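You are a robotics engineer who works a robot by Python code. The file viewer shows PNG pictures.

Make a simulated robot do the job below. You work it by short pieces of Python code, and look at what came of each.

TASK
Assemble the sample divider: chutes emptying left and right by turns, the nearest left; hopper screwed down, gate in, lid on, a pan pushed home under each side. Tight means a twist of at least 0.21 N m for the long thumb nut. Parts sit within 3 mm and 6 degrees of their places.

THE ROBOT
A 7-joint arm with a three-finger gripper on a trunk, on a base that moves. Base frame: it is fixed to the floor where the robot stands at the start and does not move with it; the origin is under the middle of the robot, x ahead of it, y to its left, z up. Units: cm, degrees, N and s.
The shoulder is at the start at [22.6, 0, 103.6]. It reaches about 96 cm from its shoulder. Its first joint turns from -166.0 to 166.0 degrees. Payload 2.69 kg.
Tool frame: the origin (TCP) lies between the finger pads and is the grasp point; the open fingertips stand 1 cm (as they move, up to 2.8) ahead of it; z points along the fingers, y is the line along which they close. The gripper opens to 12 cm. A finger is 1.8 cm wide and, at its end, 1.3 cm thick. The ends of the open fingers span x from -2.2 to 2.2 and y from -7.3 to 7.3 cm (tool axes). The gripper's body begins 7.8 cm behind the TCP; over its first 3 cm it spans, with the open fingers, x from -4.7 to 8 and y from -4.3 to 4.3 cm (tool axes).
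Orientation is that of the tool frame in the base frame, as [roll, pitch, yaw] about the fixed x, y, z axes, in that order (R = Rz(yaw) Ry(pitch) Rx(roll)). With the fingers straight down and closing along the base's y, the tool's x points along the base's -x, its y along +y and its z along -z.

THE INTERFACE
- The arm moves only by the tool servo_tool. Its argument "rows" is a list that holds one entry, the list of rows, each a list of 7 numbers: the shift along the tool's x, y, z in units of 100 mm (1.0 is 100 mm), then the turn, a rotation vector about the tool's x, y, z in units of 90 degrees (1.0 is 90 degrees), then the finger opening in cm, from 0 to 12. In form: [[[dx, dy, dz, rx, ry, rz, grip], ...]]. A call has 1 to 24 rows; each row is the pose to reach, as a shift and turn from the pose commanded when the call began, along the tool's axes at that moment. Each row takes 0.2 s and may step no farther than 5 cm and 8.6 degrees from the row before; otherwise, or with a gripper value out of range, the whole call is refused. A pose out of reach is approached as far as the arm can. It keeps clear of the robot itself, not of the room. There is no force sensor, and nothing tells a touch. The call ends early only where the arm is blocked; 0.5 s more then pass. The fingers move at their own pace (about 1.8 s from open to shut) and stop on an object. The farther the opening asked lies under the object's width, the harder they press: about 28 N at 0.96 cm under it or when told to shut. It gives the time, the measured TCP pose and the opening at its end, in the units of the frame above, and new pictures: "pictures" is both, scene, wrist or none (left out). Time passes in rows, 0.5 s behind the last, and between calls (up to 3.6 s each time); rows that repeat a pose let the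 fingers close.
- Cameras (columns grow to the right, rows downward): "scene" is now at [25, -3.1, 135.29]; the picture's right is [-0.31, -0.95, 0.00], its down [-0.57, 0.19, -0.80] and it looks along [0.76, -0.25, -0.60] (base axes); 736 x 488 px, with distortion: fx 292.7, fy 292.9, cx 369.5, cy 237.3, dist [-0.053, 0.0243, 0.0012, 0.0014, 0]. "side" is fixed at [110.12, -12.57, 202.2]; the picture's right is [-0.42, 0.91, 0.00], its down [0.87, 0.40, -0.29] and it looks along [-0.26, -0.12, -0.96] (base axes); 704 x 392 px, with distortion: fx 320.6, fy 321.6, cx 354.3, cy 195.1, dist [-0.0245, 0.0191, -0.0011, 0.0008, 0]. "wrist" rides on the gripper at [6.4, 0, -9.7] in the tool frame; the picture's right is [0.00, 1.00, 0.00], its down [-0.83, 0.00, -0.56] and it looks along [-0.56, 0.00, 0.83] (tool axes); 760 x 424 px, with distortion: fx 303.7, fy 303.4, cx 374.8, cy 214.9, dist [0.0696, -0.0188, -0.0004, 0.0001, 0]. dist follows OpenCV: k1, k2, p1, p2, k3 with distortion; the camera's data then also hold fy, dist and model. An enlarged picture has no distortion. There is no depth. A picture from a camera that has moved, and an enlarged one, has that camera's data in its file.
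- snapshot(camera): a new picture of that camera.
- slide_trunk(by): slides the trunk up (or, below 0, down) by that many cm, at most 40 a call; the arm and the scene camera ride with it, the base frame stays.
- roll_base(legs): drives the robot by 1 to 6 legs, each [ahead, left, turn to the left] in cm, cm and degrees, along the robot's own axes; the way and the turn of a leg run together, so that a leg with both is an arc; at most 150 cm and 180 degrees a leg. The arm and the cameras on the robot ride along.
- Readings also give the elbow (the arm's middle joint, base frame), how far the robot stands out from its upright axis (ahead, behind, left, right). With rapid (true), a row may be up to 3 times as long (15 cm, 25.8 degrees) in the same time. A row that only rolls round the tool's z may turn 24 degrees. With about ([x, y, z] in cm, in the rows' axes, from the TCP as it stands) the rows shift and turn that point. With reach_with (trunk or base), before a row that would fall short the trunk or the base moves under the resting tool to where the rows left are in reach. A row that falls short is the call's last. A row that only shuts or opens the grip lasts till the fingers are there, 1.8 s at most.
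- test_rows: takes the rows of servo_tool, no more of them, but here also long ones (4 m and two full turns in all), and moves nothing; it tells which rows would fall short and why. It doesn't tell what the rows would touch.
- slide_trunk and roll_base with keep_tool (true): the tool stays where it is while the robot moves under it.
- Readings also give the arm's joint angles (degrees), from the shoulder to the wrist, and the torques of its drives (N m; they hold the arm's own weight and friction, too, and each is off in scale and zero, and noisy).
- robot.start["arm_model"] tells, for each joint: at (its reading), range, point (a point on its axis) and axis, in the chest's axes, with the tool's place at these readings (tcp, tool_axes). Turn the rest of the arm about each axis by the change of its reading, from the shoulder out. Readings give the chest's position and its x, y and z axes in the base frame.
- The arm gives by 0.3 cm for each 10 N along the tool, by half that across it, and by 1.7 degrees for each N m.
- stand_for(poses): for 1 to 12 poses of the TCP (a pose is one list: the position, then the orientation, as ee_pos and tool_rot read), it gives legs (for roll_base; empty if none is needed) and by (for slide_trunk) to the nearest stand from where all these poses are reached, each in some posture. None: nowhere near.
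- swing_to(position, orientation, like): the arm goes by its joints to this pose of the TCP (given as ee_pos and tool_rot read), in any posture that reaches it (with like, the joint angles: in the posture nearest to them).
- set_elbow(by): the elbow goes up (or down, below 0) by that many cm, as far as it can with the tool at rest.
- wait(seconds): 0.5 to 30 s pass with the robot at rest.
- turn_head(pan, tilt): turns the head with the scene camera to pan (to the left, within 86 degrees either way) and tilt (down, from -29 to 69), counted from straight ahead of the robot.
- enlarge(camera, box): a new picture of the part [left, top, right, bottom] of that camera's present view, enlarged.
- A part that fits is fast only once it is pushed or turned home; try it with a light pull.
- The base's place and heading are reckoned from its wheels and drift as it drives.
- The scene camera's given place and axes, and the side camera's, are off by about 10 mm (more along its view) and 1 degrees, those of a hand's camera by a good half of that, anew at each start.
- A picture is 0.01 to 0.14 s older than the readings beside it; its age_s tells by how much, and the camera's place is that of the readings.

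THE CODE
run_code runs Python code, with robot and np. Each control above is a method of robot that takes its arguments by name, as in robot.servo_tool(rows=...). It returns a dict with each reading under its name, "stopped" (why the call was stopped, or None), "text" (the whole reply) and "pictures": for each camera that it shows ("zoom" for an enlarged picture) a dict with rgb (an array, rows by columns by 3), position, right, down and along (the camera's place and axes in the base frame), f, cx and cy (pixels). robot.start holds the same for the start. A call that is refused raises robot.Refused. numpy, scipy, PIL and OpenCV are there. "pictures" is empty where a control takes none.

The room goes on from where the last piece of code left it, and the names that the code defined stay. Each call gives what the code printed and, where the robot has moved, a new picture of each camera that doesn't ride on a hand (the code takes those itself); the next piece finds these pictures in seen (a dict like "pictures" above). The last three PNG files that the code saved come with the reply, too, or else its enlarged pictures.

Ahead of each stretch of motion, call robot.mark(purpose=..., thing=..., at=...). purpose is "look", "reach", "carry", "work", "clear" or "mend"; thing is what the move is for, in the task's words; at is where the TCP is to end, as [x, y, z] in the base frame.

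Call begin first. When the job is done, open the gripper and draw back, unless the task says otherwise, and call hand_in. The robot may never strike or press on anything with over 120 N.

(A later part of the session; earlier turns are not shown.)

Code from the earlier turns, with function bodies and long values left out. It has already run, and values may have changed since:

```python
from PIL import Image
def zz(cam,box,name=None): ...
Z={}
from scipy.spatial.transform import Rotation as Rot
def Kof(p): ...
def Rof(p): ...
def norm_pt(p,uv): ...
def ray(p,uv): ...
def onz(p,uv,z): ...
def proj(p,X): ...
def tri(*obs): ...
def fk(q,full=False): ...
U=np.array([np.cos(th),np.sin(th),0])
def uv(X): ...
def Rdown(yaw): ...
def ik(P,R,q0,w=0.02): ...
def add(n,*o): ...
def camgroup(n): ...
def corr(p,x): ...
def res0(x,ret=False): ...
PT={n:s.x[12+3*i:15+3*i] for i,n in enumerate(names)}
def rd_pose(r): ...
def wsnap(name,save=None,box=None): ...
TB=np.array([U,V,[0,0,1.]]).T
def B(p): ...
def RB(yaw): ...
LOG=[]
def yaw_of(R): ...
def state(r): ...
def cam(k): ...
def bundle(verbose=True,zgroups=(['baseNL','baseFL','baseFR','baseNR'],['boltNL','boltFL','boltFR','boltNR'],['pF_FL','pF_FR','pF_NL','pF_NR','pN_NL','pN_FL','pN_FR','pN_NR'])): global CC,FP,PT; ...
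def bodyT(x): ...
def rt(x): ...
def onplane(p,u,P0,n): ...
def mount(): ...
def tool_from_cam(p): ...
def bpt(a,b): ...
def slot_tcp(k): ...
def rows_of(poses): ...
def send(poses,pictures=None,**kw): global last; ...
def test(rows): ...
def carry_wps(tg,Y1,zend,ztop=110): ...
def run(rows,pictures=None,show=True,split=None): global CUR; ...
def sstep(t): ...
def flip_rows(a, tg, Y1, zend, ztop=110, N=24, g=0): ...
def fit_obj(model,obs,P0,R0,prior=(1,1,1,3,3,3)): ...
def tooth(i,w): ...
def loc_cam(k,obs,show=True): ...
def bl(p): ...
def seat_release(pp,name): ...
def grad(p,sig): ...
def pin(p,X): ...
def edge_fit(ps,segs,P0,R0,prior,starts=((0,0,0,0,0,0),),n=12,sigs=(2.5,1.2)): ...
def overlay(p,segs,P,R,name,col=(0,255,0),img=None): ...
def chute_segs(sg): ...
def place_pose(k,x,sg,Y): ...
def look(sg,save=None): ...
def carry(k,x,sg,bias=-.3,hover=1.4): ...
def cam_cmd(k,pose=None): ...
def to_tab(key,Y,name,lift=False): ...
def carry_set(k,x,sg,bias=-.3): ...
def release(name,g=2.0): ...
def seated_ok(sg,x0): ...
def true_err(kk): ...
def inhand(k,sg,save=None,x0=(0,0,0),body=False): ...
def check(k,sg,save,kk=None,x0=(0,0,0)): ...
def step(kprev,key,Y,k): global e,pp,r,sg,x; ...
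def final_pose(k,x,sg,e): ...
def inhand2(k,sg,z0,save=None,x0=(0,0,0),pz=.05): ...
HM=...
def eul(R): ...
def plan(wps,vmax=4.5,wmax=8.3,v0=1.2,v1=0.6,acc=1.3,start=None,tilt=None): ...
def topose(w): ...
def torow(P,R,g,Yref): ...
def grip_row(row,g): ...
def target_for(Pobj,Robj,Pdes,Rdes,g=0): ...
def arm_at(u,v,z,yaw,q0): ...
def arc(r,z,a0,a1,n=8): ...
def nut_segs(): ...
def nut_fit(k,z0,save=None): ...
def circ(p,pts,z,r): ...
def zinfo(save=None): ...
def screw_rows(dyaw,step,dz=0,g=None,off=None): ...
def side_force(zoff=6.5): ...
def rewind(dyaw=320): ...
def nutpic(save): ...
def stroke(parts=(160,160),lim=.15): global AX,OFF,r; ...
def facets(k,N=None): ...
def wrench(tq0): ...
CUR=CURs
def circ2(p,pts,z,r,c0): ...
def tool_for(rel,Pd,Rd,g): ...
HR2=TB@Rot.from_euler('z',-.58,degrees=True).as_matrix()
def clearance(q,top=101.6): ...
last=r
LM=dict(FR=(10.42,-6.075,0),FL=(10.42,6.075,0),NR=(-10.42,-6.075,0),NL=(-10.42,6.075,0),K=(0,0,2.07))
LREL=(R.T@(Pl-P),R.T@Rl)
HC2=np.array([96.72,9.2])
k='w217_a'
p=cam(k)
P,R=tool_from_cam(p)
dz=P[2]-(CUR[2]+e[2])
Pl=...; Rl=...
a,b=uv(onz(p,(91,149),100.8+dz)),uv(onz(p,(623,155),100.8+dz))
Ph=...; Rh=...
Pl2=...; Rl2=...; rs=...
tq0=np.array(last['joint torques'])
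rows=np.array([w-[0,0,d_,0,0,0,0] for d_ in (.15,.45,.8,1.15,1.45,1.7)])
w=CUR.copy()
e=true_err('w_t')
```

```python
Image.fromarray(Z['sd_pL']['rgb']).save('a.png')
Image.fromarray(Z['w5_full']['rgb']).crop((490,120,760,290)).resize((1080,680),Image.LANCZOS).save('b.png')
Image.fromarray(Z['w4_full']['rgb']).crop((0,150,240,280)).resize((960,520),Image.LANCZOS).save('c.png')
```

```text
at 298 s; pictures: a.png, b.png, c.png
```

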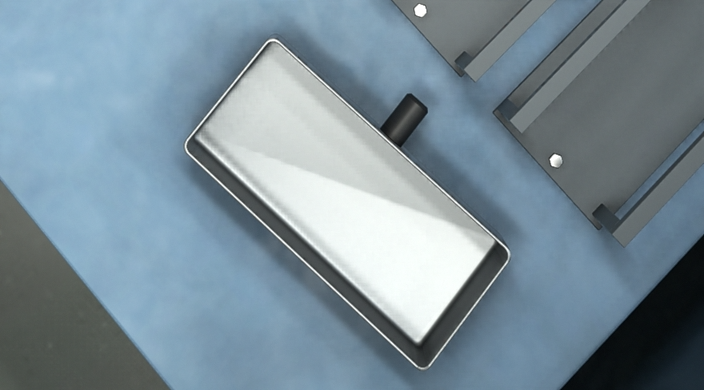

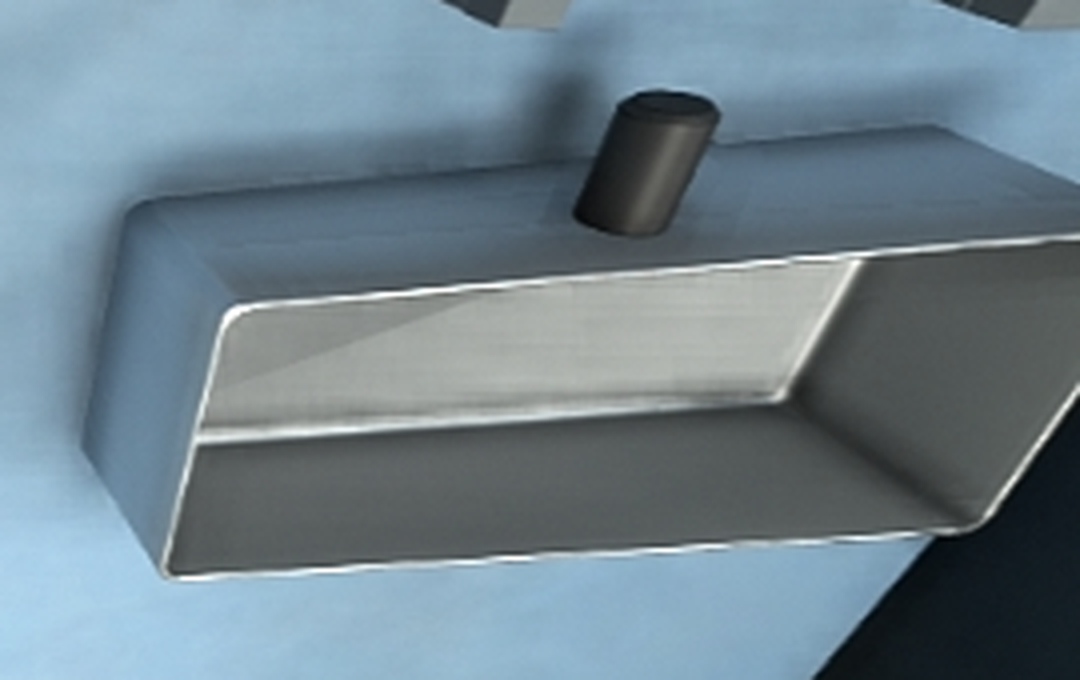

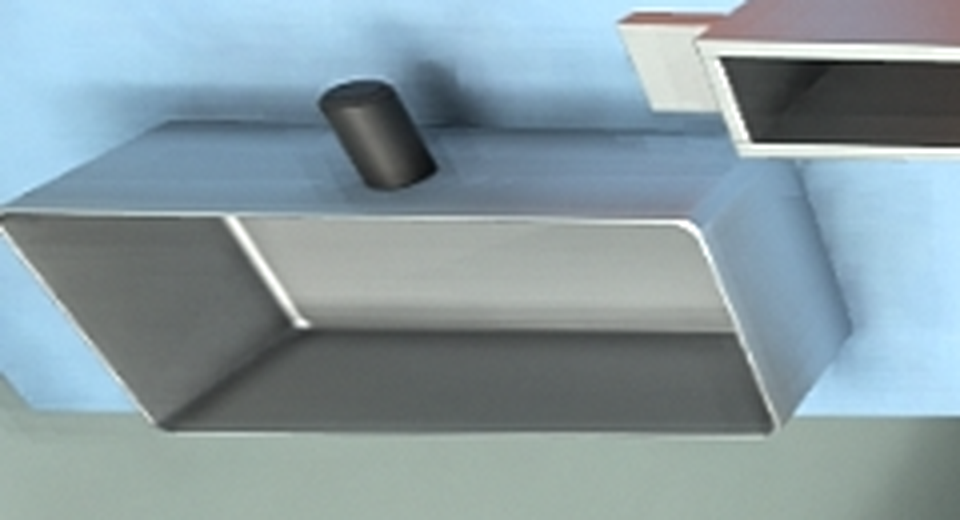

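```python
PO={'R':(dict(FL=(116,89),FR=(614,168),NL=(123,217),NR=(664,311),H=(371,361)),dict(NR=(299,39),FR=(191,125),FL=(378,351),NL=(486,260),H=(440,123))),
    'L':(dict(FL=(175,111),FR=(627,154),NL=(100,237),NR=(587,290),H=(327,360)),dict(NR=(272,39),FR=(185,146),FL=(423,369),NL=(510,255),H=(418,101)))}
PP={}
for s_,(a,b) in PO.items():
    for n in a:
        X,rs=tri((cam('s2_p'+s_),a[n]),(cam('sd_p'+s_),b[n])); PP[s_+n]=uv(X); print(s_,n,uv(X),rs)
    c=np.mean([PP[s_+n] for n in ('FL','FR','NL','NR')],0); dl=(PP[s_+'FL']+PP[s_+'NL']-PP[s_+'FR']-PP[s_+'NR'])/2; dw=(PP[s_+'FL']+PP[s_+'FR']-PP[s_+'NL']-PP[s_+'NR'])/2
    print(' centre',c,'len',np.linalg.norm(dl),'wid',np.linalg.norm(dw),'yaw',np.degrees(np.arctan2(-dl[0],dl[1])),'handle',PP[s_+'H']-c)
print('handle root',uv(onplane(cam('s2_pR'),(360,313),B(PP['RNL']),U)),'dia',np.linalg.norm(onplane(cam('s2_pR'),(342,357),B(PP['RH']),U)-onplane(cam('s2_pR'),(397,358),B(PP['RH']),U)))
# body: rib and end walls
f=lambda a,b,z:B([*bpt(a,b),z]); nu=f(1,0,0)-f(0,0,0)
print('rib top',[uv(tri((cam('s2_bfar'),u1),(cam('w4_a'),u2))[0]) for u1,u2 in [((323,420),(447,74)),((338,422),(432,74))]])
print('far wall foot',uv(onz(cam('w4_a'),(344,65),78.18)),uv(onz(cam('w4_a'),(544,68),78.18)),uv(onz(cam('w1_c'),(501,160),78.18)),uv(onz(cam('w1_c'),(488,160),78.18)))
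print('near wall foot',uv(onz(cam('w1_e'),(397,316),78.18)),uv(onz(cam('w1_e'),(419,316),78.18)),uv(onz(cam('w2_c'),(224,65),78.18)),uv(onz(cam('w2_c'),(404,67),78.18)))
print('plate',[uv(PT[n]) for n in ('baseNL','baseFL','baseFR','baseNR')])
```

```text
R FL [128.96 -10.06  83.58] [0.01, 0.01]
R FR [128.84 -29.84  83.59] [0.07, 0.07]
R NL [120.5   -9.86  83.62] [0.01, 0.01]
R NR [120.27 -29.72  83.6 ] [0.02, 0.02]
R H [117.29 -19.88  81.18] [0.02, 0.02]
 centre [124.64 -19.87  83.6 ] len 19.81648551237259 wid 8.518141273162932 yaw -0.4994605762944862 handle [-7.35 -0.01 -2.42]
L FL [120.72  51.92  83.72] [0.09, 0.09]
L FR [122.76  32.33  83.73] [0.05, 0.05]
L NL [112.21  51.13  83.74] [0.03, 0.03]
L NR [114.32  31.45  83.53] [0.03, 0.03]
L H [110.11  40.92  81.38] [0.01, 0.01]
 centre [117.5   41.71  83.68] len 19.749812993256214 wid 8.516955241602167 yaw 6.029366390449317 handle [-7.4  -0.79 -2.3 ]
handle root [120.5  -20.08  80.74] dia 1.8698405078117055
rib top [array([107.22,   9.45,  80.51]), array([107.2 ,   8.81,  80.6 ])]
far wall foot [107.36   4.04  78.18] [107.36  14.06  78.18] [107.31   4.2   78.18] [107.9    4.21  78.18]
near wall foot [86.16  4.36 78.18] [85.62  4.35 78.18] [85.96 14.13 78.18] [85.97  4.11 78.18]
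plate [array([83.92, 19.22, 78.2 ]), array([109.78,  19.06,  78.18]), array([109.59,  -0.88,  78.21]), array([83.73, -0.66, 78.21])]
at 298 s; pictures: none, as the robot has not moved
```

```python
PLC=np.array([117.5,41.71]); PLY=6.03
def pan_pt(c,yaw,a,b): # a: along the width axis (away from the handle), b: along the length (left)
    cs,sn=np.cos(np.radians(yaw)),np.sin(np.radians(yaw)); return c+np.array([a*cs-b*sn,a*sn+b*cs])
g=pan_pt(PLC,PLY,-4.34,-3.5); Yp=270+PLY; print(g)
robot.mark(purpose='reach',thing='left pan',at=bl([g[0],g[1],83.4]))
rows=plan([(CUR[0],CUR[1],109,CUR[3],4,1.5),(g[0]-3,g[1]-7,107,Yp,3,7),(g[0],g[1],95,Yp,3,2),(g[0],g[1],88.5,Yp,3)],tilt=[(0,0)]*4,v0=.7,v1=.5)
print(rows[:,:5]); tt=test(rows); print(tt); assert 'every row' in tt
r=run(rows); print(clearance(r['joint angles'],101.9)); wsnap('w220_a','a.png',[0,0,760,424]); wsnap('w220_b','b.png',[200,20,480,330]); e=true_err('w220_a')
```

```text
[113.55  37.77]
[[ 96.57   9.4  106.26 269.49   4.  ]
 [ 96.79   9.73 108.61 269.59   3.98]
 [ 98.75  12.73 108.69 270.5    3.84]
 [101.1   16.32 108.35 271.6    3.68]
 [103.45  19.92 108.02 272.7    3.51]
 [105.8   23.51 107.68 273.81   3.34]
 [108.12  27.1  107.14 274.86   3.18]
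 [110.14  30.48 105.44 275.64   3.06]
 [111.6   33.28 102.54 276.     3.  ]
 [112.56  35.46  98.96 276.03   3.  ]
 [113.4   37.43  95.26 276.03   3.  ]
 [113.55  37.77  91.84 276.03   3.  ]
 [113.55  37.77  89.57 276.03   3.  ]
 [113.55  37.77  88.5  276.03   3.  ]]
every row is in reach
t 301.4 uvz [113.5   37.52  88.4 ] yaw -83.8 err [-0.05 -0.25 -0.1 ] [-0.09 -0.11  0.17] w 3.03 stop None
   q [-63.0, 96.0, 85.4, 71.5, 85.6, 96.3, 74.9] elbow [ 77.34  39.87 107.71] tq [-0.31, 23.45, -9.7, -0.76, -0.08, -0.01, -0.04] chest [48.08, -9.57, 103.75]
{'fore': 21.2, 'upper': 14.8, 'elbow': 19.1, 'wrist': 18.0}
tool err cam [ 0.05 -0.34 -0.13] reading [-0.   -0.25 -0.14] fk [-0.07 -0.23 -0.24] -> [-0.01 -0.27 -0.18]
at 301 s; pictures: scene, side, a.png, b.png
```

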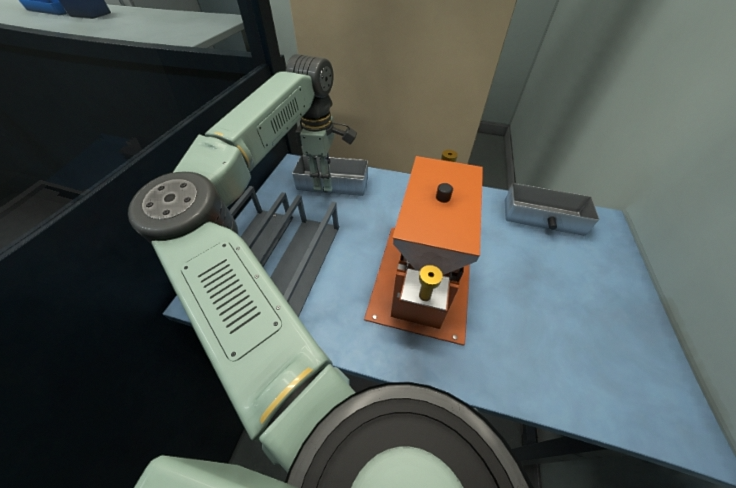

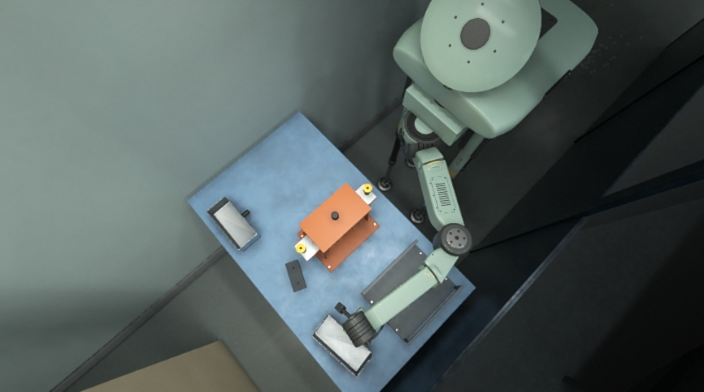

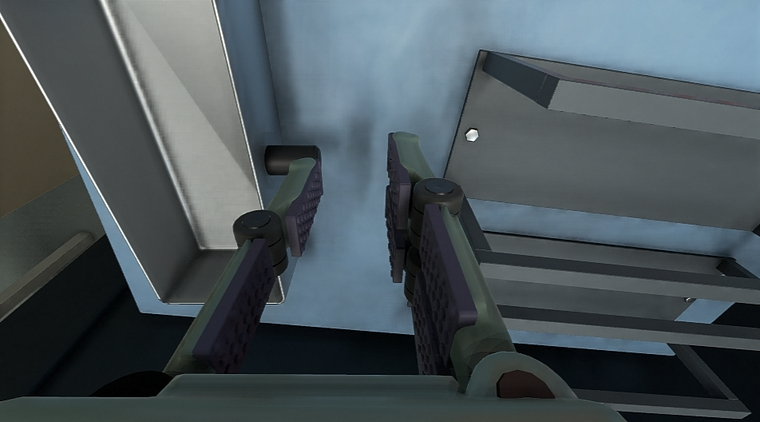

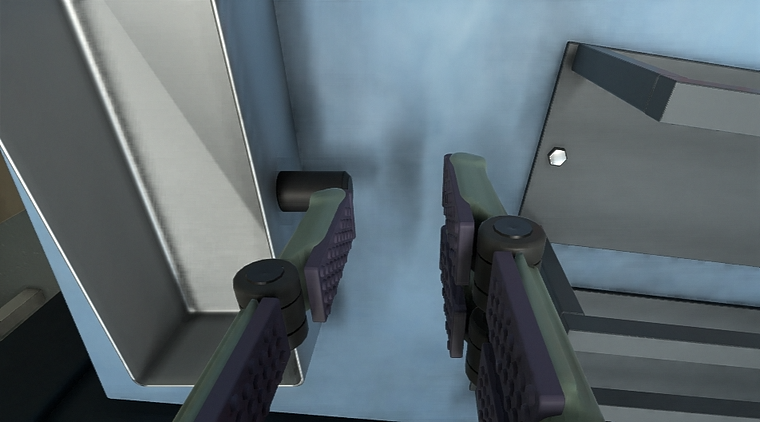

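```python
Z['s2_pL2']=zz('scene',[270,135,390,215],'a.png')
Z['sd_pL2']=zz('side',[295,300,396,390],'b.png')
r=wsnap('w221_full','c.png')
print(r['text'][:600])
```

```text
taken
at 301 s; pictures: a.png, b.png, c.png
```

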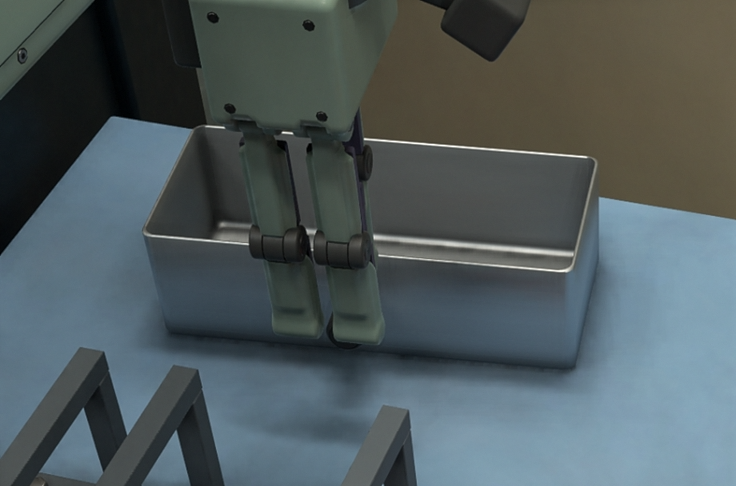

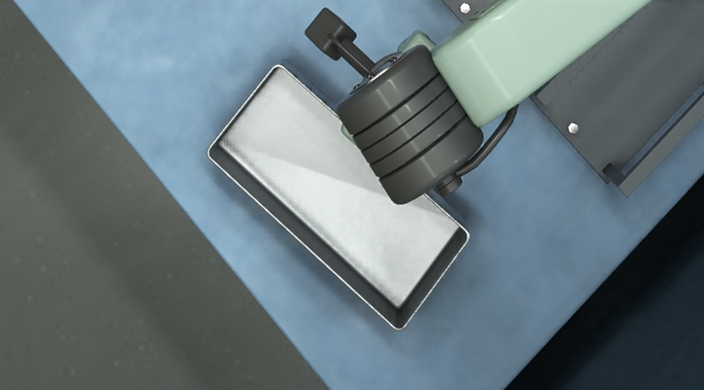

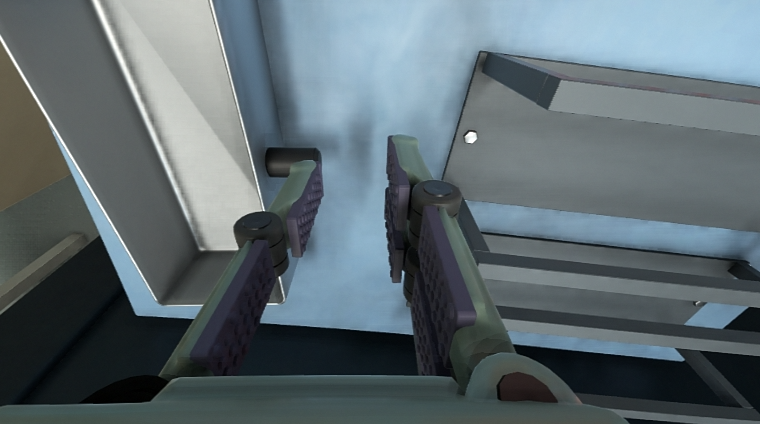

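```python
c1=cam('s2_pL2'); c2=cam('sd_pL2')
for c,pts in [(c1,[(142,233),(573,271),(599,157),(195,125)]),(c2,[(471,234),(277,62),(206,153),(400,333)])]:
    X=np.array([uv(onz(c,p,83.65)) for p in pts]); print(X.round(2), X.mean(0).round(2))
    d=(X[0]-X[1]+X[3]-X[2])/2; print('len',np.linalg.norm(d),'yaw',np.degrees(np.arctan2(d[1],d[0]))-90, 'w', np.linalg.norm((X[2]-X[1]+X[3]-X[0])/2))
cw=cam('w221_full')
print([uv(onz(cw,p,83.65)).round(2) for p in [(286,303),(158,305),(210,0),(240,125)]])
Z['s2_pR2']=zz('scene',[495,172,610,245],'a.png')
Z['sd_pR2']=zz('side',[198,190,270,256],'b.png')
Z['s2_bd']=zz('scene',[360,140,500,350],'c.png')
```

```text
[[117.82  49.18  83.65]
 [120.19  29.24  83.65]
 [128.92  30.34  83.65]
 [126.45  50.28  83.65]] [123.34  39.76  83.65]
len 20.090848763413184 yaw 6.935050885901504 w 8.748479387392475
[[117.48  49.17  83.65]
 [120.    29.32  83.65]
 [128.68  30.47  83.65]
 [126.29  50.36  83.65]] [123.11  39.83  83.65]
len 20.01901783192216 yaw 7.042287932282022 w 8.823669009990327
[array([117.63,  48.93,  83.65]), array([126.48,  50.03,  83.65]), array([119.9 ,  31.31,  83.65]), array([119.4 ,  36.14,  83.65])]
at 301 s; pictures: a.png, b.png, c.png
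```

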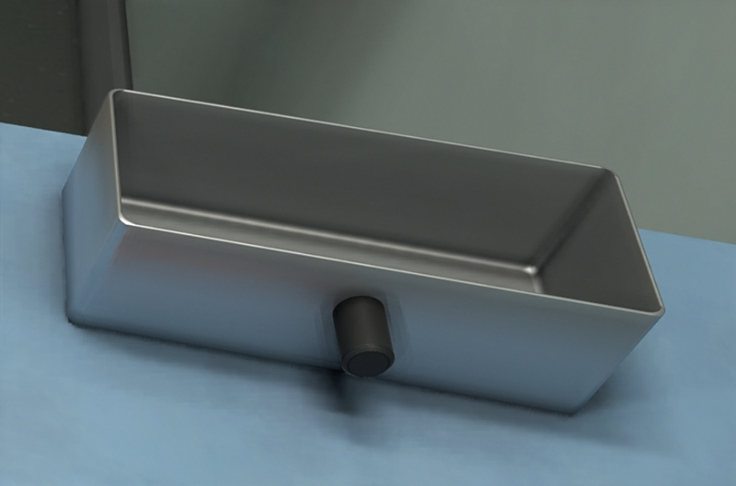

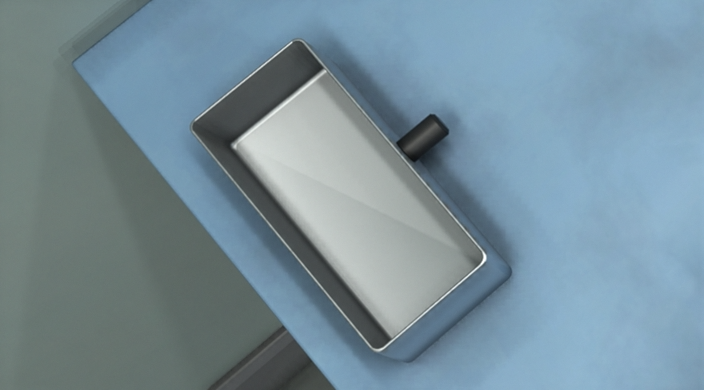

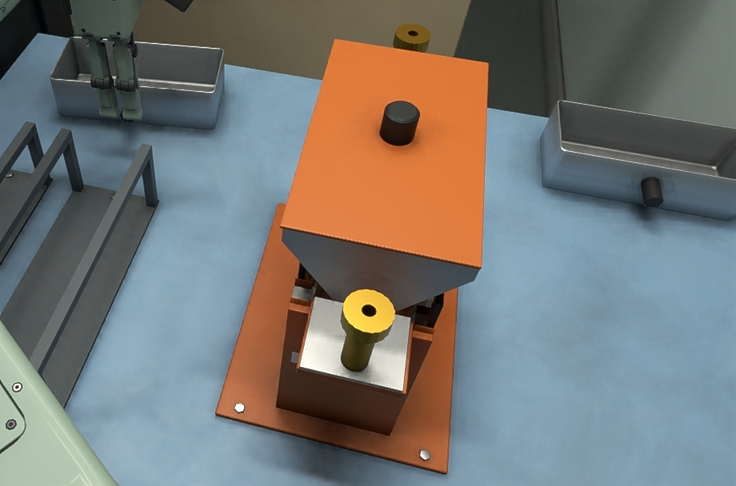

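```python
c1=cam('s2_pR2'); c2=cam('sd_pR2')
for c,pts in [(c1,[(120,223),(666,317),(615,169),(111,88)]),(c2,[(489,259),(300,37),(190,126),(378,353)])]:
    X=np.array([uv(onz(c,p,83.65)) for p in pts]); print(X.round(2), X.mean(0).round(2))
    d=(X[0]-X[1]+X[3]-X[2])/2; print('len',np.linalg.norm(d),'yaw',np.degrees(np.arctan2(d[1],d[0]))-90, 'w', np.linalg.norm((X[2]-X[1]+X[3]-X[0])/2))
print(last['elbow'] if 'elbow' in last else last.keys())
```

```text
[[120.19  -9.75  83.65]
 [120.01 -29.73  83.65]
 [128.83 -29.83  83.65]
 [129.03  -9.89  83.65]] [124.52 -19.8   83.65]
len 19.963968308844883 yaw -0.5497064655528447 w 8.833930047041667
[[120.32  -9.78  83.65]
 [120.13 -29.78  83.65]
 [128.91 -29.88  83.65]
 [129.03  -9.93  83.65]] [124.6  -19.84  83.65]
len 19.973189883096346 yaw -0.43410436469901015 w 8.741239308007998
[86.68, 7.54, 107.71]
at 301 s; pictures: none, as the robot has not moved
```

```python
cL=np.array([123.3,39.76]); yL=7.0
g=pan_pt(cL,yL,-4.34,-3.5); print(g)
rows=plan([(g[0],g[1]+.1,87.4,270+yL,3.0)],v0=1.0)
print(len(rows),test(rows))
q,e,pts=arm_at(g[0],g[1],83.4,277,last['joint angles']); print(q,e,pts[3],clearance(q,101.9))
robot.mark(purpose='reach',thing='left pan',at=bl([g[0],g[1],83.4]))
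r=run(rows)
wsnap('w222_full','a.png'); wsnap('w222_a','b.png',box=[230,40,520,330])
true_err('w222_a')
Z['s2_pL3']=zz('scene',[270,135,390,215],'c.png')
```

```text
[119.42  35.76]
4 every row is in reach
[-51.41  92.44  88.57  56.35  88.76  92.54  78.  ] 0.00011385713152110398 [ 83.29  35.38 105.27] {'fore': 18.0, 'upper': 12.1, 'elbow': 13.1, 'wrist': 18.6}
t 302.7 uvz [119.3   35.75  87.54] yaw -82.9 err [-0.12 -0.11  0.14] [-0.3  -0.04  0.1 ] w 3.03 stop None
   q [-51.4, 95.5, 87.1, 55.5, 86.8, 95.3, 78.3] elbow [ 83.18  35.15 107.2 ] tq [0.29, 24.82, -8.63, -0.58, -0.03, -0.09, -0.04] chest [48.08, -9.57, 103.75]
tool err cam [ 0.15  0.01 -0.09] reading [-0.07 -0.11  0.1 ] fk [ 0.    0.   -0.11] -> [ 0.02 -0.03 -0.04]
at 303 s; pictures: scene, side, a.png, b.png, c.png
```

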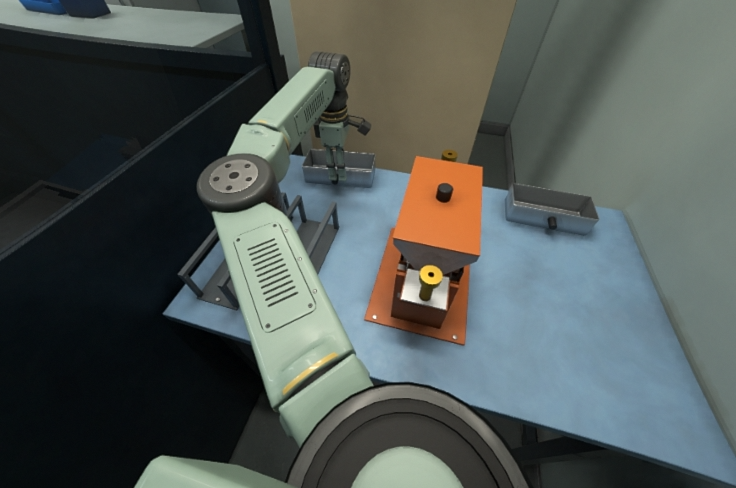

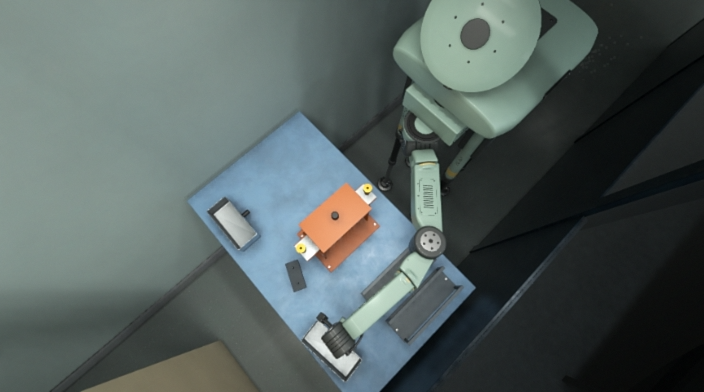

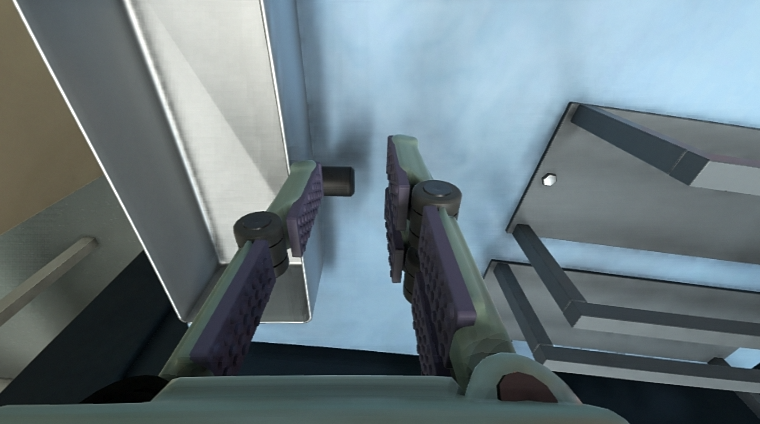

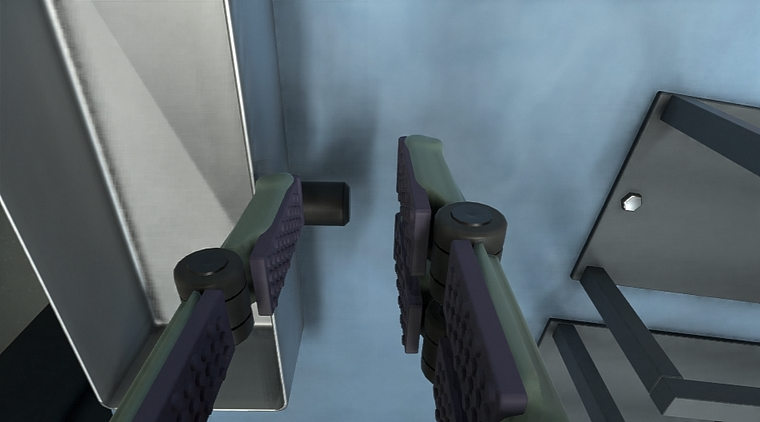

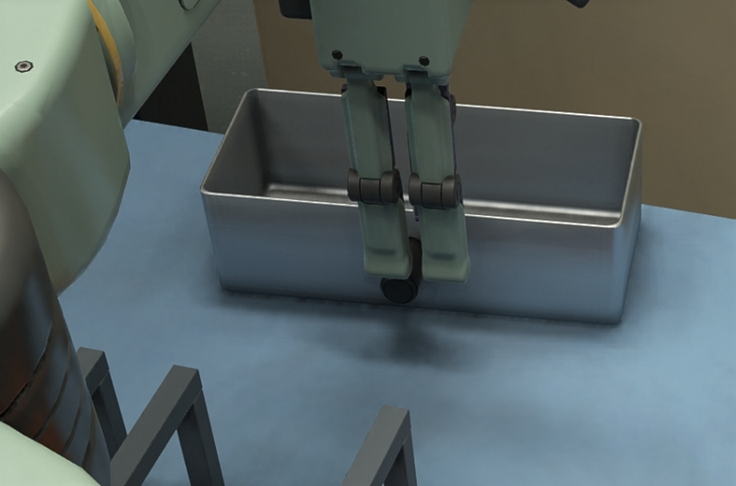

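```python
c1=cam('s2_pL3')
X=np.array([uv(onz(c1,p,83.65)) for p in [(201,191),(623,228),(642,119),(247,88)]]); print(X.round(2), X.mean(0).round(2))
d=(X[0]-X[1]+X[3]-X[2])/2; print('len',np.linalg.norm(d),'yaw',np.degrees(np.arctan2(d[1],d[0]))-90, 'w', np.linalg.norm((X[2]-X[1]+X[3]-X[0])/2))
print('bottom corners',[uv(onz(c1,p,77.7)).round(2) for p in [(222,291),(620,323)]])
print('table edge',[uv(onz(c1,p,77.7)).round(2) for p in [(130,121),(215,133),(650,206),(735,218)]])
Z['sd_pL3']=zz('side',[285,300,386,391],'a.png')
Z['s2_pL4']=zz('scene',[270,135,390,215],'b.png')
print(np.abs(Z['s2_pL4']['rgb'].astype(float)-Z['s2_pL3']['rgb']).mean())
cw=cam('w222_full')
print([uv(onz(cw,p,83.65)).round(2) for p in [(311,322),(181,322),(261,0),(288,160),(17,0)]])
print([uv(onz(cw,p,81.2)).round(2) for p in [(354,181)]])
```

```text
[[121.48  47.84  83.65]
 [123.8   27.85  83.65]
 [132.53  29.11  83.65]
 [130.1   49.05  83.65]] [126.98  38.46  83.65]
len 20.107491096626216 yaw 6.797894264590568 w 8.760932198601976
bottom corners [array([121.46,  47.83,  77.7 ]), array([124.13,  28.04,  77.7 ])]
table edge [array([133.86,  58.51,  77.7 ]), array([134.  ,  53.52,  77.7 ]), array([133.67,  28.86,  77.7 ]), array([133.79,  24.33,  77.7 ])]
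0.8380263314844635
[array([121.39,  47.82,  83.65]), array([130.16,  48.85,  83.65]), array([123.71,  29.5 ,  83.65]), array([122.88,  35.66,  83.65]), array([132.28,  30.92,  83.65])]
[array([119.58,  37.58,  81.2 ])]
at 303 s; pictures: a.png, b.png
```

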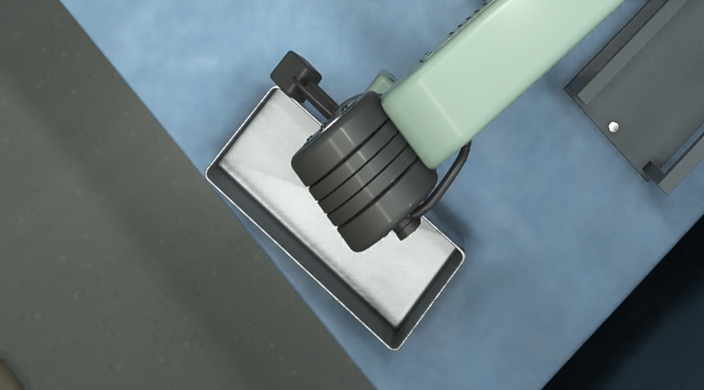

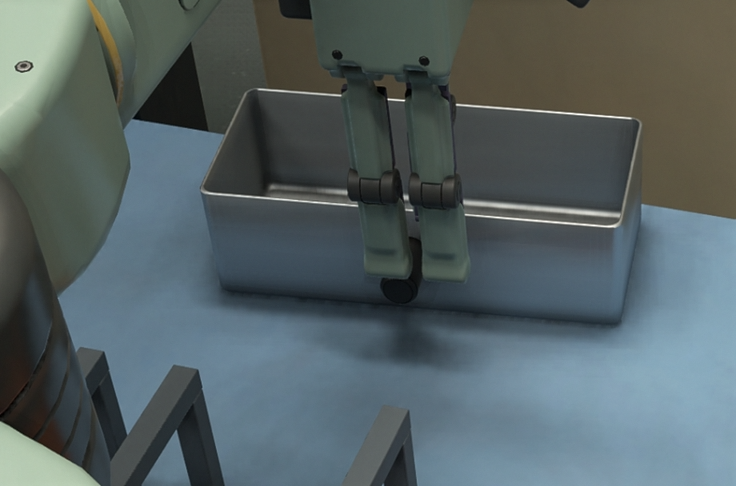

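```python
for k in ['w220_a','w220_b','w221_full','w222_full','w222_a','s2_pL','s2_pL2','s2_pL3','s2_pL4']:
    p=Z[k]; print(k,{kk:(np.round(v,2).tolist() if kk not in('model',) else v) for kk,v in p.items() if kk in ('age_s','f','cx','cy','time_s')}, [kk for kk in p if kk not in('rgb',)])
print([ (l[2]['time_s'],uv(l[0]).round(1)) for l in LOG[-4:]])
ims=[]
segs=[((-4.4,-10.1,0),(-4.4,10.1,0)),((4.4,-10.1,0),(4.4,10.1,0)),((-4.4,-10.1,0),(4.4,-10.1,0)),((-4.4,10.1,0),(4.4,10.1,0))]
for k in ['w220_a','w220_b']:
    ims.append(overlay(cam(k),segs,B([123.3,39.76,83.65]),TB@Rot.from_euler('z',7,degrees=True).as_matrix(),None))
Image.fromarray(np.vstack(ims)).save('a.png')
Image.fromarray(Z['s2_pL']['rgb']).save('b.png')
Image.fromarray(seen['scene']['rgb'][130:230,260:400]).resize((840,600),Image.BICUBIC).save('c.png')
```

```text
w220_a {'f': 310.1, 'cx': 375.3, 'cy': 213.2, 'age_s': 0.03} ['position', 'right', 'down', 'along', 'f', 'cx', 'cy', 'age_s']
w220_b {'f': 420.7, 'cx': 426.3, 'cy': 263.3, 'age_s': 0.03} ['position', 'right', 'down', 'along', 'f', 'cx', 'cy', 'age_s']
w221_full {'f': 303.7, 'cx': 374.8, 'cy': 214.9, 'age_s': 0.03} ['position', 'right', 'down', 'along', 'f', 'cx', 'cy', 'fy', 'dist', 'model', 'age_s']
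w222_full {'f': 303.7, 'cx': 374.8, 'cy': 214.9, 'age_s': 0.03} ['position', 'right', 'down', 'along', 'f', 'cx', 'cy', 'fy', 'dist', 'model', 'age_s']
w222_a {'f': 448.1, 'cx': 379.6, 'cy': 252.9, 'age_s': 0.03} ['position', 'right', 'down', 'along', 'f', 'cx', 'cy', 'age_s']
s2_pL {'f': 1933.3, 'cx': 719.6, 'cy': 592.3, 'age_s': 0.04} ['position', 'right', 'down', 'along', 'f', 'cx', 'cy', 'age_s']
s2_pL2 {'f': 1749.0, 'cx': 608.1, 'cy': 619.5, 'age_s': 0.03} ['position', 'right', 'down', 'along', 'f', 'cx', 'cy', 'age_s']
s2_pL3 {'f': 1749.0, 'cx': 608.1, 'cy': 619.5, 'age_s': 0.02} ['position', 'right', 'down', 'along', 'f', 'cx', 'cy', 'age_s']
s2_pL4 {'f': 1749.0, 'cx': 608.1, 'cy': 619.5, 'age_s': 0.02} ['position', 'right', 'down', 'along', 'f', 'cx', 'cy', 'age_s']
[(297.2, array([ 96.6,   9.4, 104.5])), (298.1, array([ 96.6,   9.4, 105. ])), (301.4, array([113.6,  37.8,  88.5])), (302.7, array([119.4,  35.9,  87.4]))]
at 303 s; pictures: a.png, b.png, c.png
```

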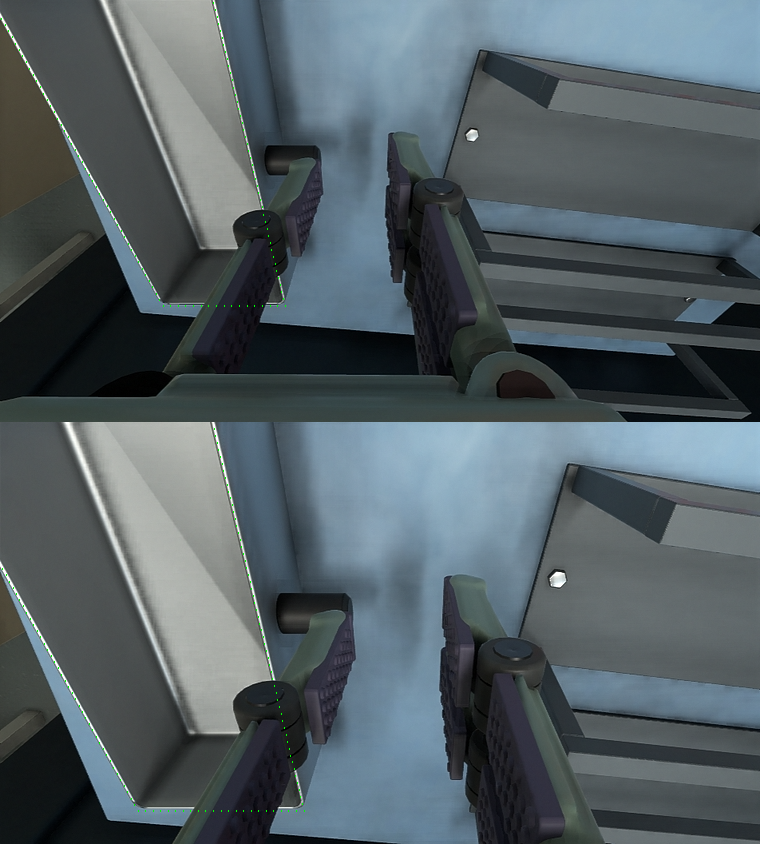

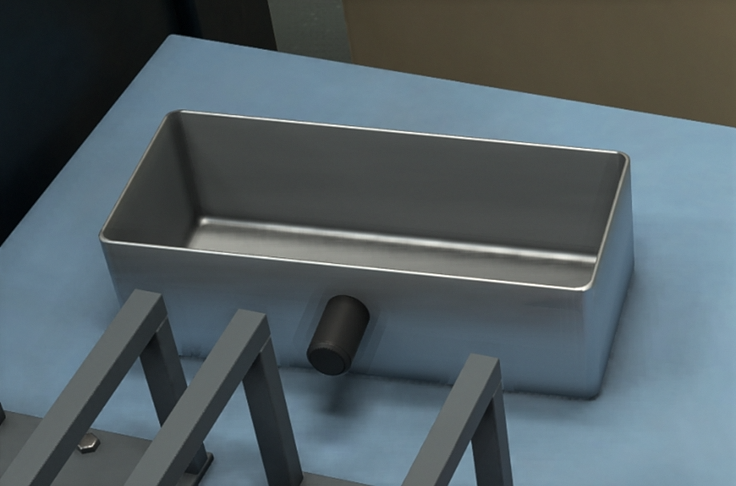

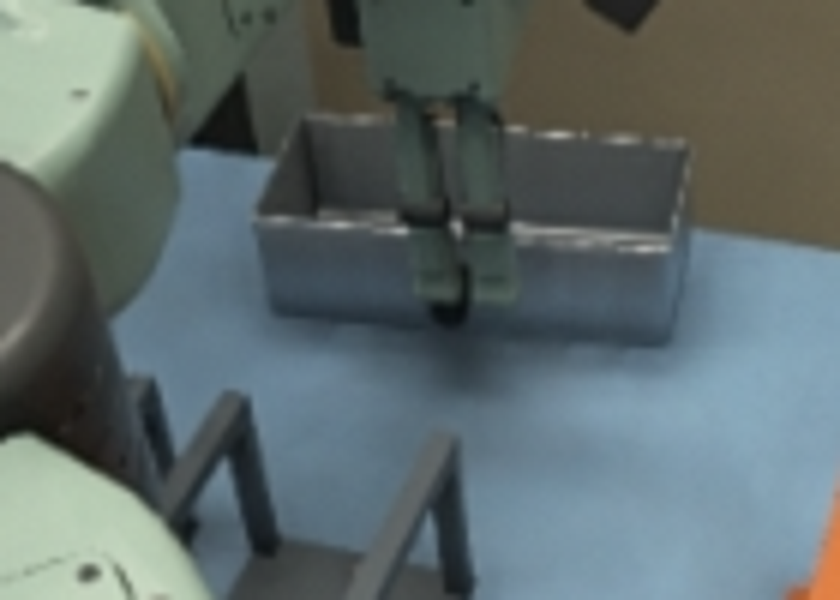

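```python
r=robot.wait(seconds=1.0); last=r
Z['s2_pL5']=zz('scene',[270,135,390,215],'a.png')
print(np.abs(Z['s2_pL5']['rgb'].astype(float)-Z['s2_pL4']['rgb']).mean()); state(r)
```

```text
1.929785814397328
t 303.7 uvz [119.28  35.7   87.56] yaw -82.9 err [-0.14 -0.15  0.16] [-0.29 -0.14  0.1 ] w 3.03 stop None
   q [-51.5, 95.5, 87.0, 55.8, 86.8, 95.2, 78.2] elbow [ 83.18  35.15 107.2 ] tq [0.19, 25.29, -8.57, -0.74, -0.06, 0.03, -0.01] chest [48.08, -9.57, 103.75]
at 304 s; pictures: scene, side, a.png
```

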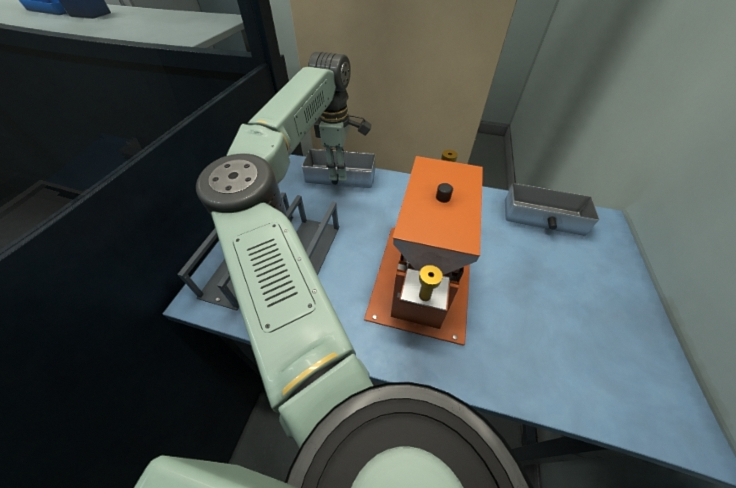

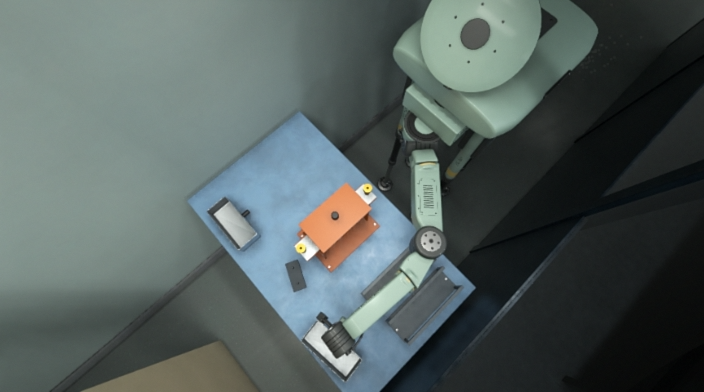

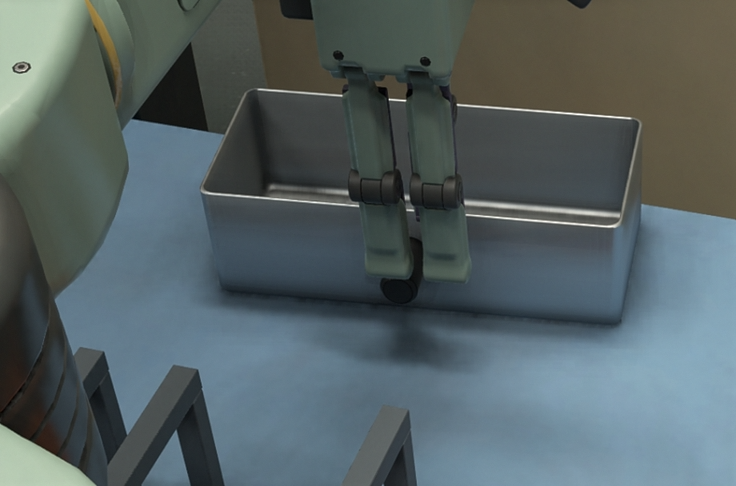

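```python
cL=np.array([126.98,38.43]); yL=6.8
g=pan_pt(cL,yL,-4.34,-3.5); print(g)
rows=plan([(g[0],g[1]+.05,87.7,270+yL,3.0)],v0=1.2)
print(len(rows),test(rows))
robot.mark(purpose='reach',thing='left pan',at=bl([g[0],g[1],83.4]))
r=run(rows)
wsnap('w223_full','a.png'); wsnap('w223_a','b.png',box=[230,40,520,330])
true_err('w223_a')
Z['s2_pL6']=zz('scene',[270,135,390,215],'c.png')
```

```text
[123.08  34.44]
3 every row is in reach
t 304.6 uvz [123.02  34.42  87.94] yaw -82.9 err [-0.06 -0.08  0.24] [-0.41  0.05  0.3 ] w 3.03 stop None
   q [-41.7, 95.9, 87.9, 40.7, 87.4, 95.8, 83.6] elbow [ 87.39  30.32 107.63] tq [-0.63, 27.01, -6.59, -0.56, -0.01, -0.02, -0.01] chest [48.08, -9.57, 103.75]
tool err cam [ 0.22 -0.05  0.05] reading [-0.01 -0.08  0.2 ] fk [ 0.02 -0.02 -0.03] -> [ 0.07 -0.05  0.06]
at 305 s; pictures: scene, side, a.png, b.png, c.png
```

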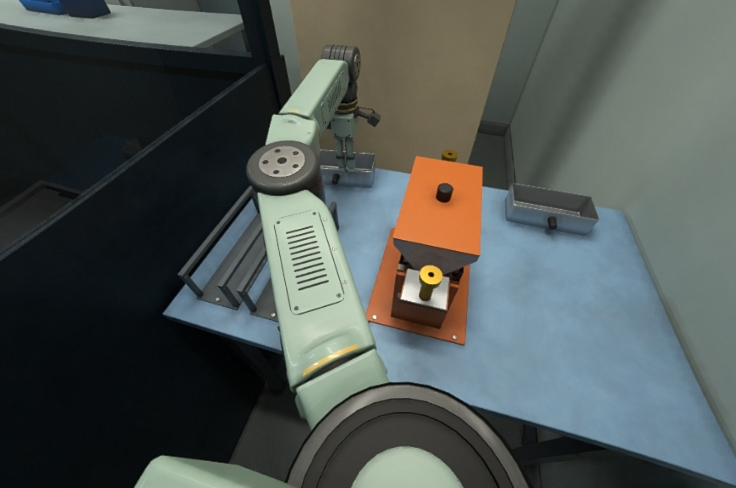

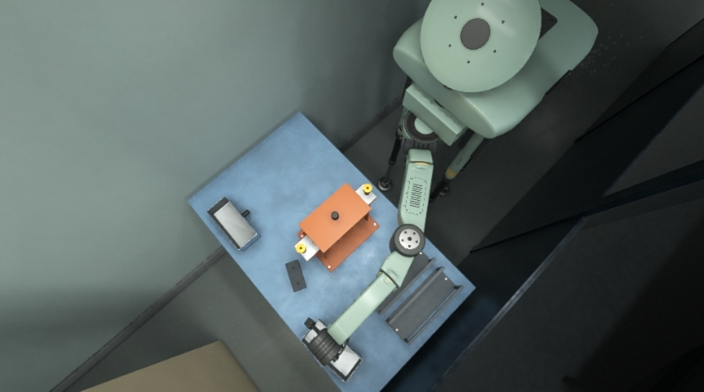

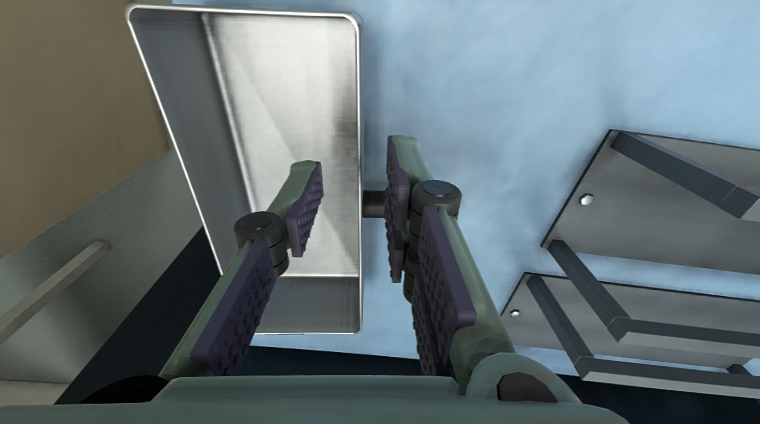

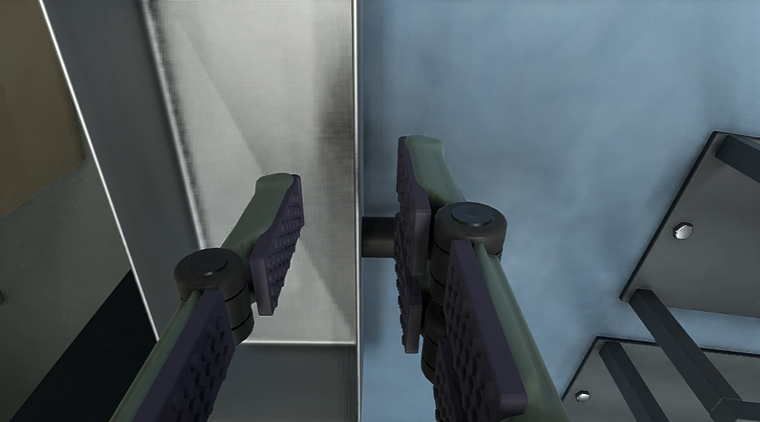

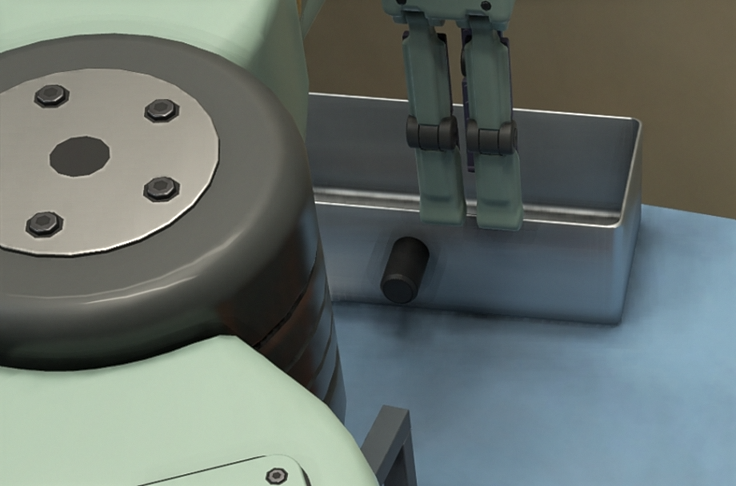

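```python
cw=cam('w223_full'); Pt,Rt=tool_from_cam(cw)
for n,p,z in [('rim right end',(358,13),83.65),('rim left end',(360,333),83.65),('far right',(125,5),83.65),('handle top edge',(372,190),81.2),('handle bot edge',(372,218),81.2)]:
    X=onz(cw,p,z); print(n,uv(X).round(2),(Rt.T@(X-Pt)).round(2))
# pan points relative to the tool (tool axes)
def pan_cloud():
    pts=[]
    for z in (0,2,4,6):
        for b in np.linspace(-10.1,10.1,21): pts+= [(-4.4,b,z),(4.4,b,z)]
        for a in np.linspace(-4.4,4.4,9): pts+= [(a,-10.1,z),(a,10.1,z)]
    for a in np.linspace(-4.4,4.4,7):
        for b in np.linspace(-10.1,10.1,15): pts.append((a,b,0))
    for a in np.linspace(-7.4,-4.4,4): pts+=[(a,0,2.6),(a,.9,3.5),(a,-.9,3.5)]
    return np.array(pts)
PC=pan_cloud()
OBS=dict(rack=([79,32,77],[106.6,55,86.8]),body=([79,4.17,77],[114.4,14.17,97]),hop=([86,3.07,94],[107.4,15.27,102]),holder=([115.6,4.6,77],[124,17,81]),plate=([83.8,-.83,77],[109.7,19.17,78.2]))
def obs_d(X):
    return {k:round(float(np.linalg.norm(np.maximum(np.maximum(np.array(lo)-X,X-np.array(hi)),0),axis=1).min()),1) for k,(lo,hi) in OBS.items()}
def relpose(row,Pp,Rp):
    P,R,_=topose(row); return R.T@(Pp-P),R.T@Rp
def pan_at(row,rel):
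    P,R,_=topose(row); return P+R@rel[0],R@rel[1]
def cloud(row,rel):
    P,R=pan_at(row,rel); return (P+PC@R.T)@TB
Rz=lambda a:Rot.from_euler('z',a,degrees=True).as_matrix()
print(uv(B([1,2,3])), (B([1,2,3])@TB))
gr=np.r_[g[0],g[1],83.4,276.8,0,0,0]
relL=relpose(gr,B([cL[0],cL[1],77.7]),TB@Rz(yL)); print(relL[0])
wps=[(g[0]-.5,g[1]-.3,88.5,275,0,3),(112,25.6,88.5,195,0,6),(100,25.4,87.5,179.5,0,4),(93.25,25.3,85.2,179.5,0)]
rows=plan(wps,start=gr)
print(len(rows))
for w in rows: print(w[:4].round(1),obs_d(cloud(w,relL)))
```

```text
rim right end [123.91  27.92  83.65] [6.52 0.22 4.16]
rim left end [121.52  47.79  83.65] [-13.5    0.1    3.98]
far right [132.58  29.07  83.65] [ 6.46 -8.52  4.16]
handle top edge [122.14  36.86  81.2 ] [-2.6   0.86  6.53]
handle bot edge [121.85  38.97  81.2 ] [-4.72  0.89  6.51]
[1. 2. 3.] [1. 2. 3.]
[-3.5  -4.34  5.7 ]
17
[122.9  34.3  85.2 276.2] {'rack': 12.8, 'body': 16.4, 'hop': 22.1, 'holder': 10.8, 'plate': 16.4}
[122.3  33.9  87.6 272.5] {'rack': 12.5, 'body': 15.4, 'hop': 20.3, 'holder': 10.3, 'plate': 15.6}
[121.3  33.1  88.4 264.9] {'rack': 11.8, 'body': 13.8, 'hop': 18.1, 'holder': 9.3, 'plate': 13.9}
[120.2  32.2  88.5 256.8] {'rack': 11.2, 'body': 12.4, 'hop': 16.2, 'holder': 7.5, 'plate': 12.0}
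[119.1  31.3  88.5 248.7] {'rack': 10.6, 'body': 11.1, 'hop': 14.5, 'holder': 5.4, 'plate': 10.3}
[118.   30.5  88.5 240.7] {'rack': 10.0, 'body': 9.4, 'hop': 13.1, 'holder': 3.9, 'plate': 8.8}
[117.   29.6  88.5 232.6] {'rack': 9.5, 'body': 7.2, 'hop': 11.8, 'holder': 2.7, 'plate': 7.7}
[115.9  28.8  88.5 224.5] {'rack': 8.8, 'body': 4.7, 'hop': 10.3, 'holder': 2.0, 'plate': 6.5}
[114.6  27.9  88.5 216.4] {'rack': 8.0, 'body': 2.8, 'hop': 8.5, 'holder': 1.9, 'plate': 5.2}
[113.1  27.1  88.4 208.4] {'rack': 7.3, 'body': 2.1, 'hop': 6.7, 'holder': 2.2, 'plate': 4.5}
[111.3  26.4  88.4 200.3] {'rack': 6.3, 'body': 1.7, 'hop': 5.4, 'holder': 2.3, 'plate': 4.5}
[108.7  25.7  88.2 192.2] {'rack': 4.8, 'body': 1.6, 'hop': 5.5, 'holder': 2.0, 'plate': 4.3}
[104.5  25.5  87.9 185.4] {'rack': 3.2, 'body': 2.0, 'hop': 5.9, 'holder': 1.4, 'plate': 4.0}
[100.2  25.4  87.3 180.8] {'rack': 3.5, 'body': 2.4, 'hop': 6.5, 'holder': 1.8, 'plate': 3.4}
[ 96.7  25.4  86.4 179.5] {'rack': 3.6, 'body': 2.3, 'hop': 7.4, 'holder': 5.4, 'plate': 2.5}
[ 94.4  25.3  85.6 179.5] {'rack': 3.6, 'body': 2.3, 'hop': 8.2, 'holder': 7.7, 'plate': 1.7}
[ 93.2  25.3  85.2 179.5] {'rack': 3.7, 'body': 2.3, 'hop': 8.6, 'holder': 8.8, 'plate': 1.3}
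at 305 s; pictures: none, as the robot has not moved
```

```python
gr=np.r_[122.96,34.42,83.35,276.6,1.8,0,0]
rows=plan([tuple(gr[:5])],v0=1.2,v1=.6)
rows=np.vstack([rows,grip_row(gr,0)])
print(rows.round(2))
r=run(rows)
tq_empty=np.array(r['joint torques'])
wsnap('w224_full','a.png'); true_err('w224_full')
Z['s2_pL7']=zz('scene',[270,135,390,215],'b.png')
```

```text
[[123.04  34.47  86.21 276.73   2.59   0.     0.  ]
 [122.99  34.44  84.33 276.65   2.07   0.     0.  ]
 [122.96  34.42  83.35 276.6    1.8    0.     0.  ]
 [122.96  34.42  83.35 276.6    0.     0.     0.  ]]
t 306.3 uvz [123.04  34.38  83.33] yaw -83.4 err [ 0.08 -0.04 -0.02] [-0.39 -0.15  0.  ] w 0.29 stop None
   q [-43.0, 92.5, 89.2, 43.5, 88.6, 92.2, 82.7] elbow [ 86.64  31.49 105.33] tq [0.14, 26.93, -7.04, -0.23, -0.09, -0.14, -0.01] chest [48.08, -9.57, 103.75]
tool err cam [ 0.04  0.08 -0.14] reading [ 0.13 -0.04 -0.06] fk [ 0.08  0.02 -0.14] -> [ 0.08  0.02 -0.12]
at 306 s; pictures: scene, side, a.png, b.png
```

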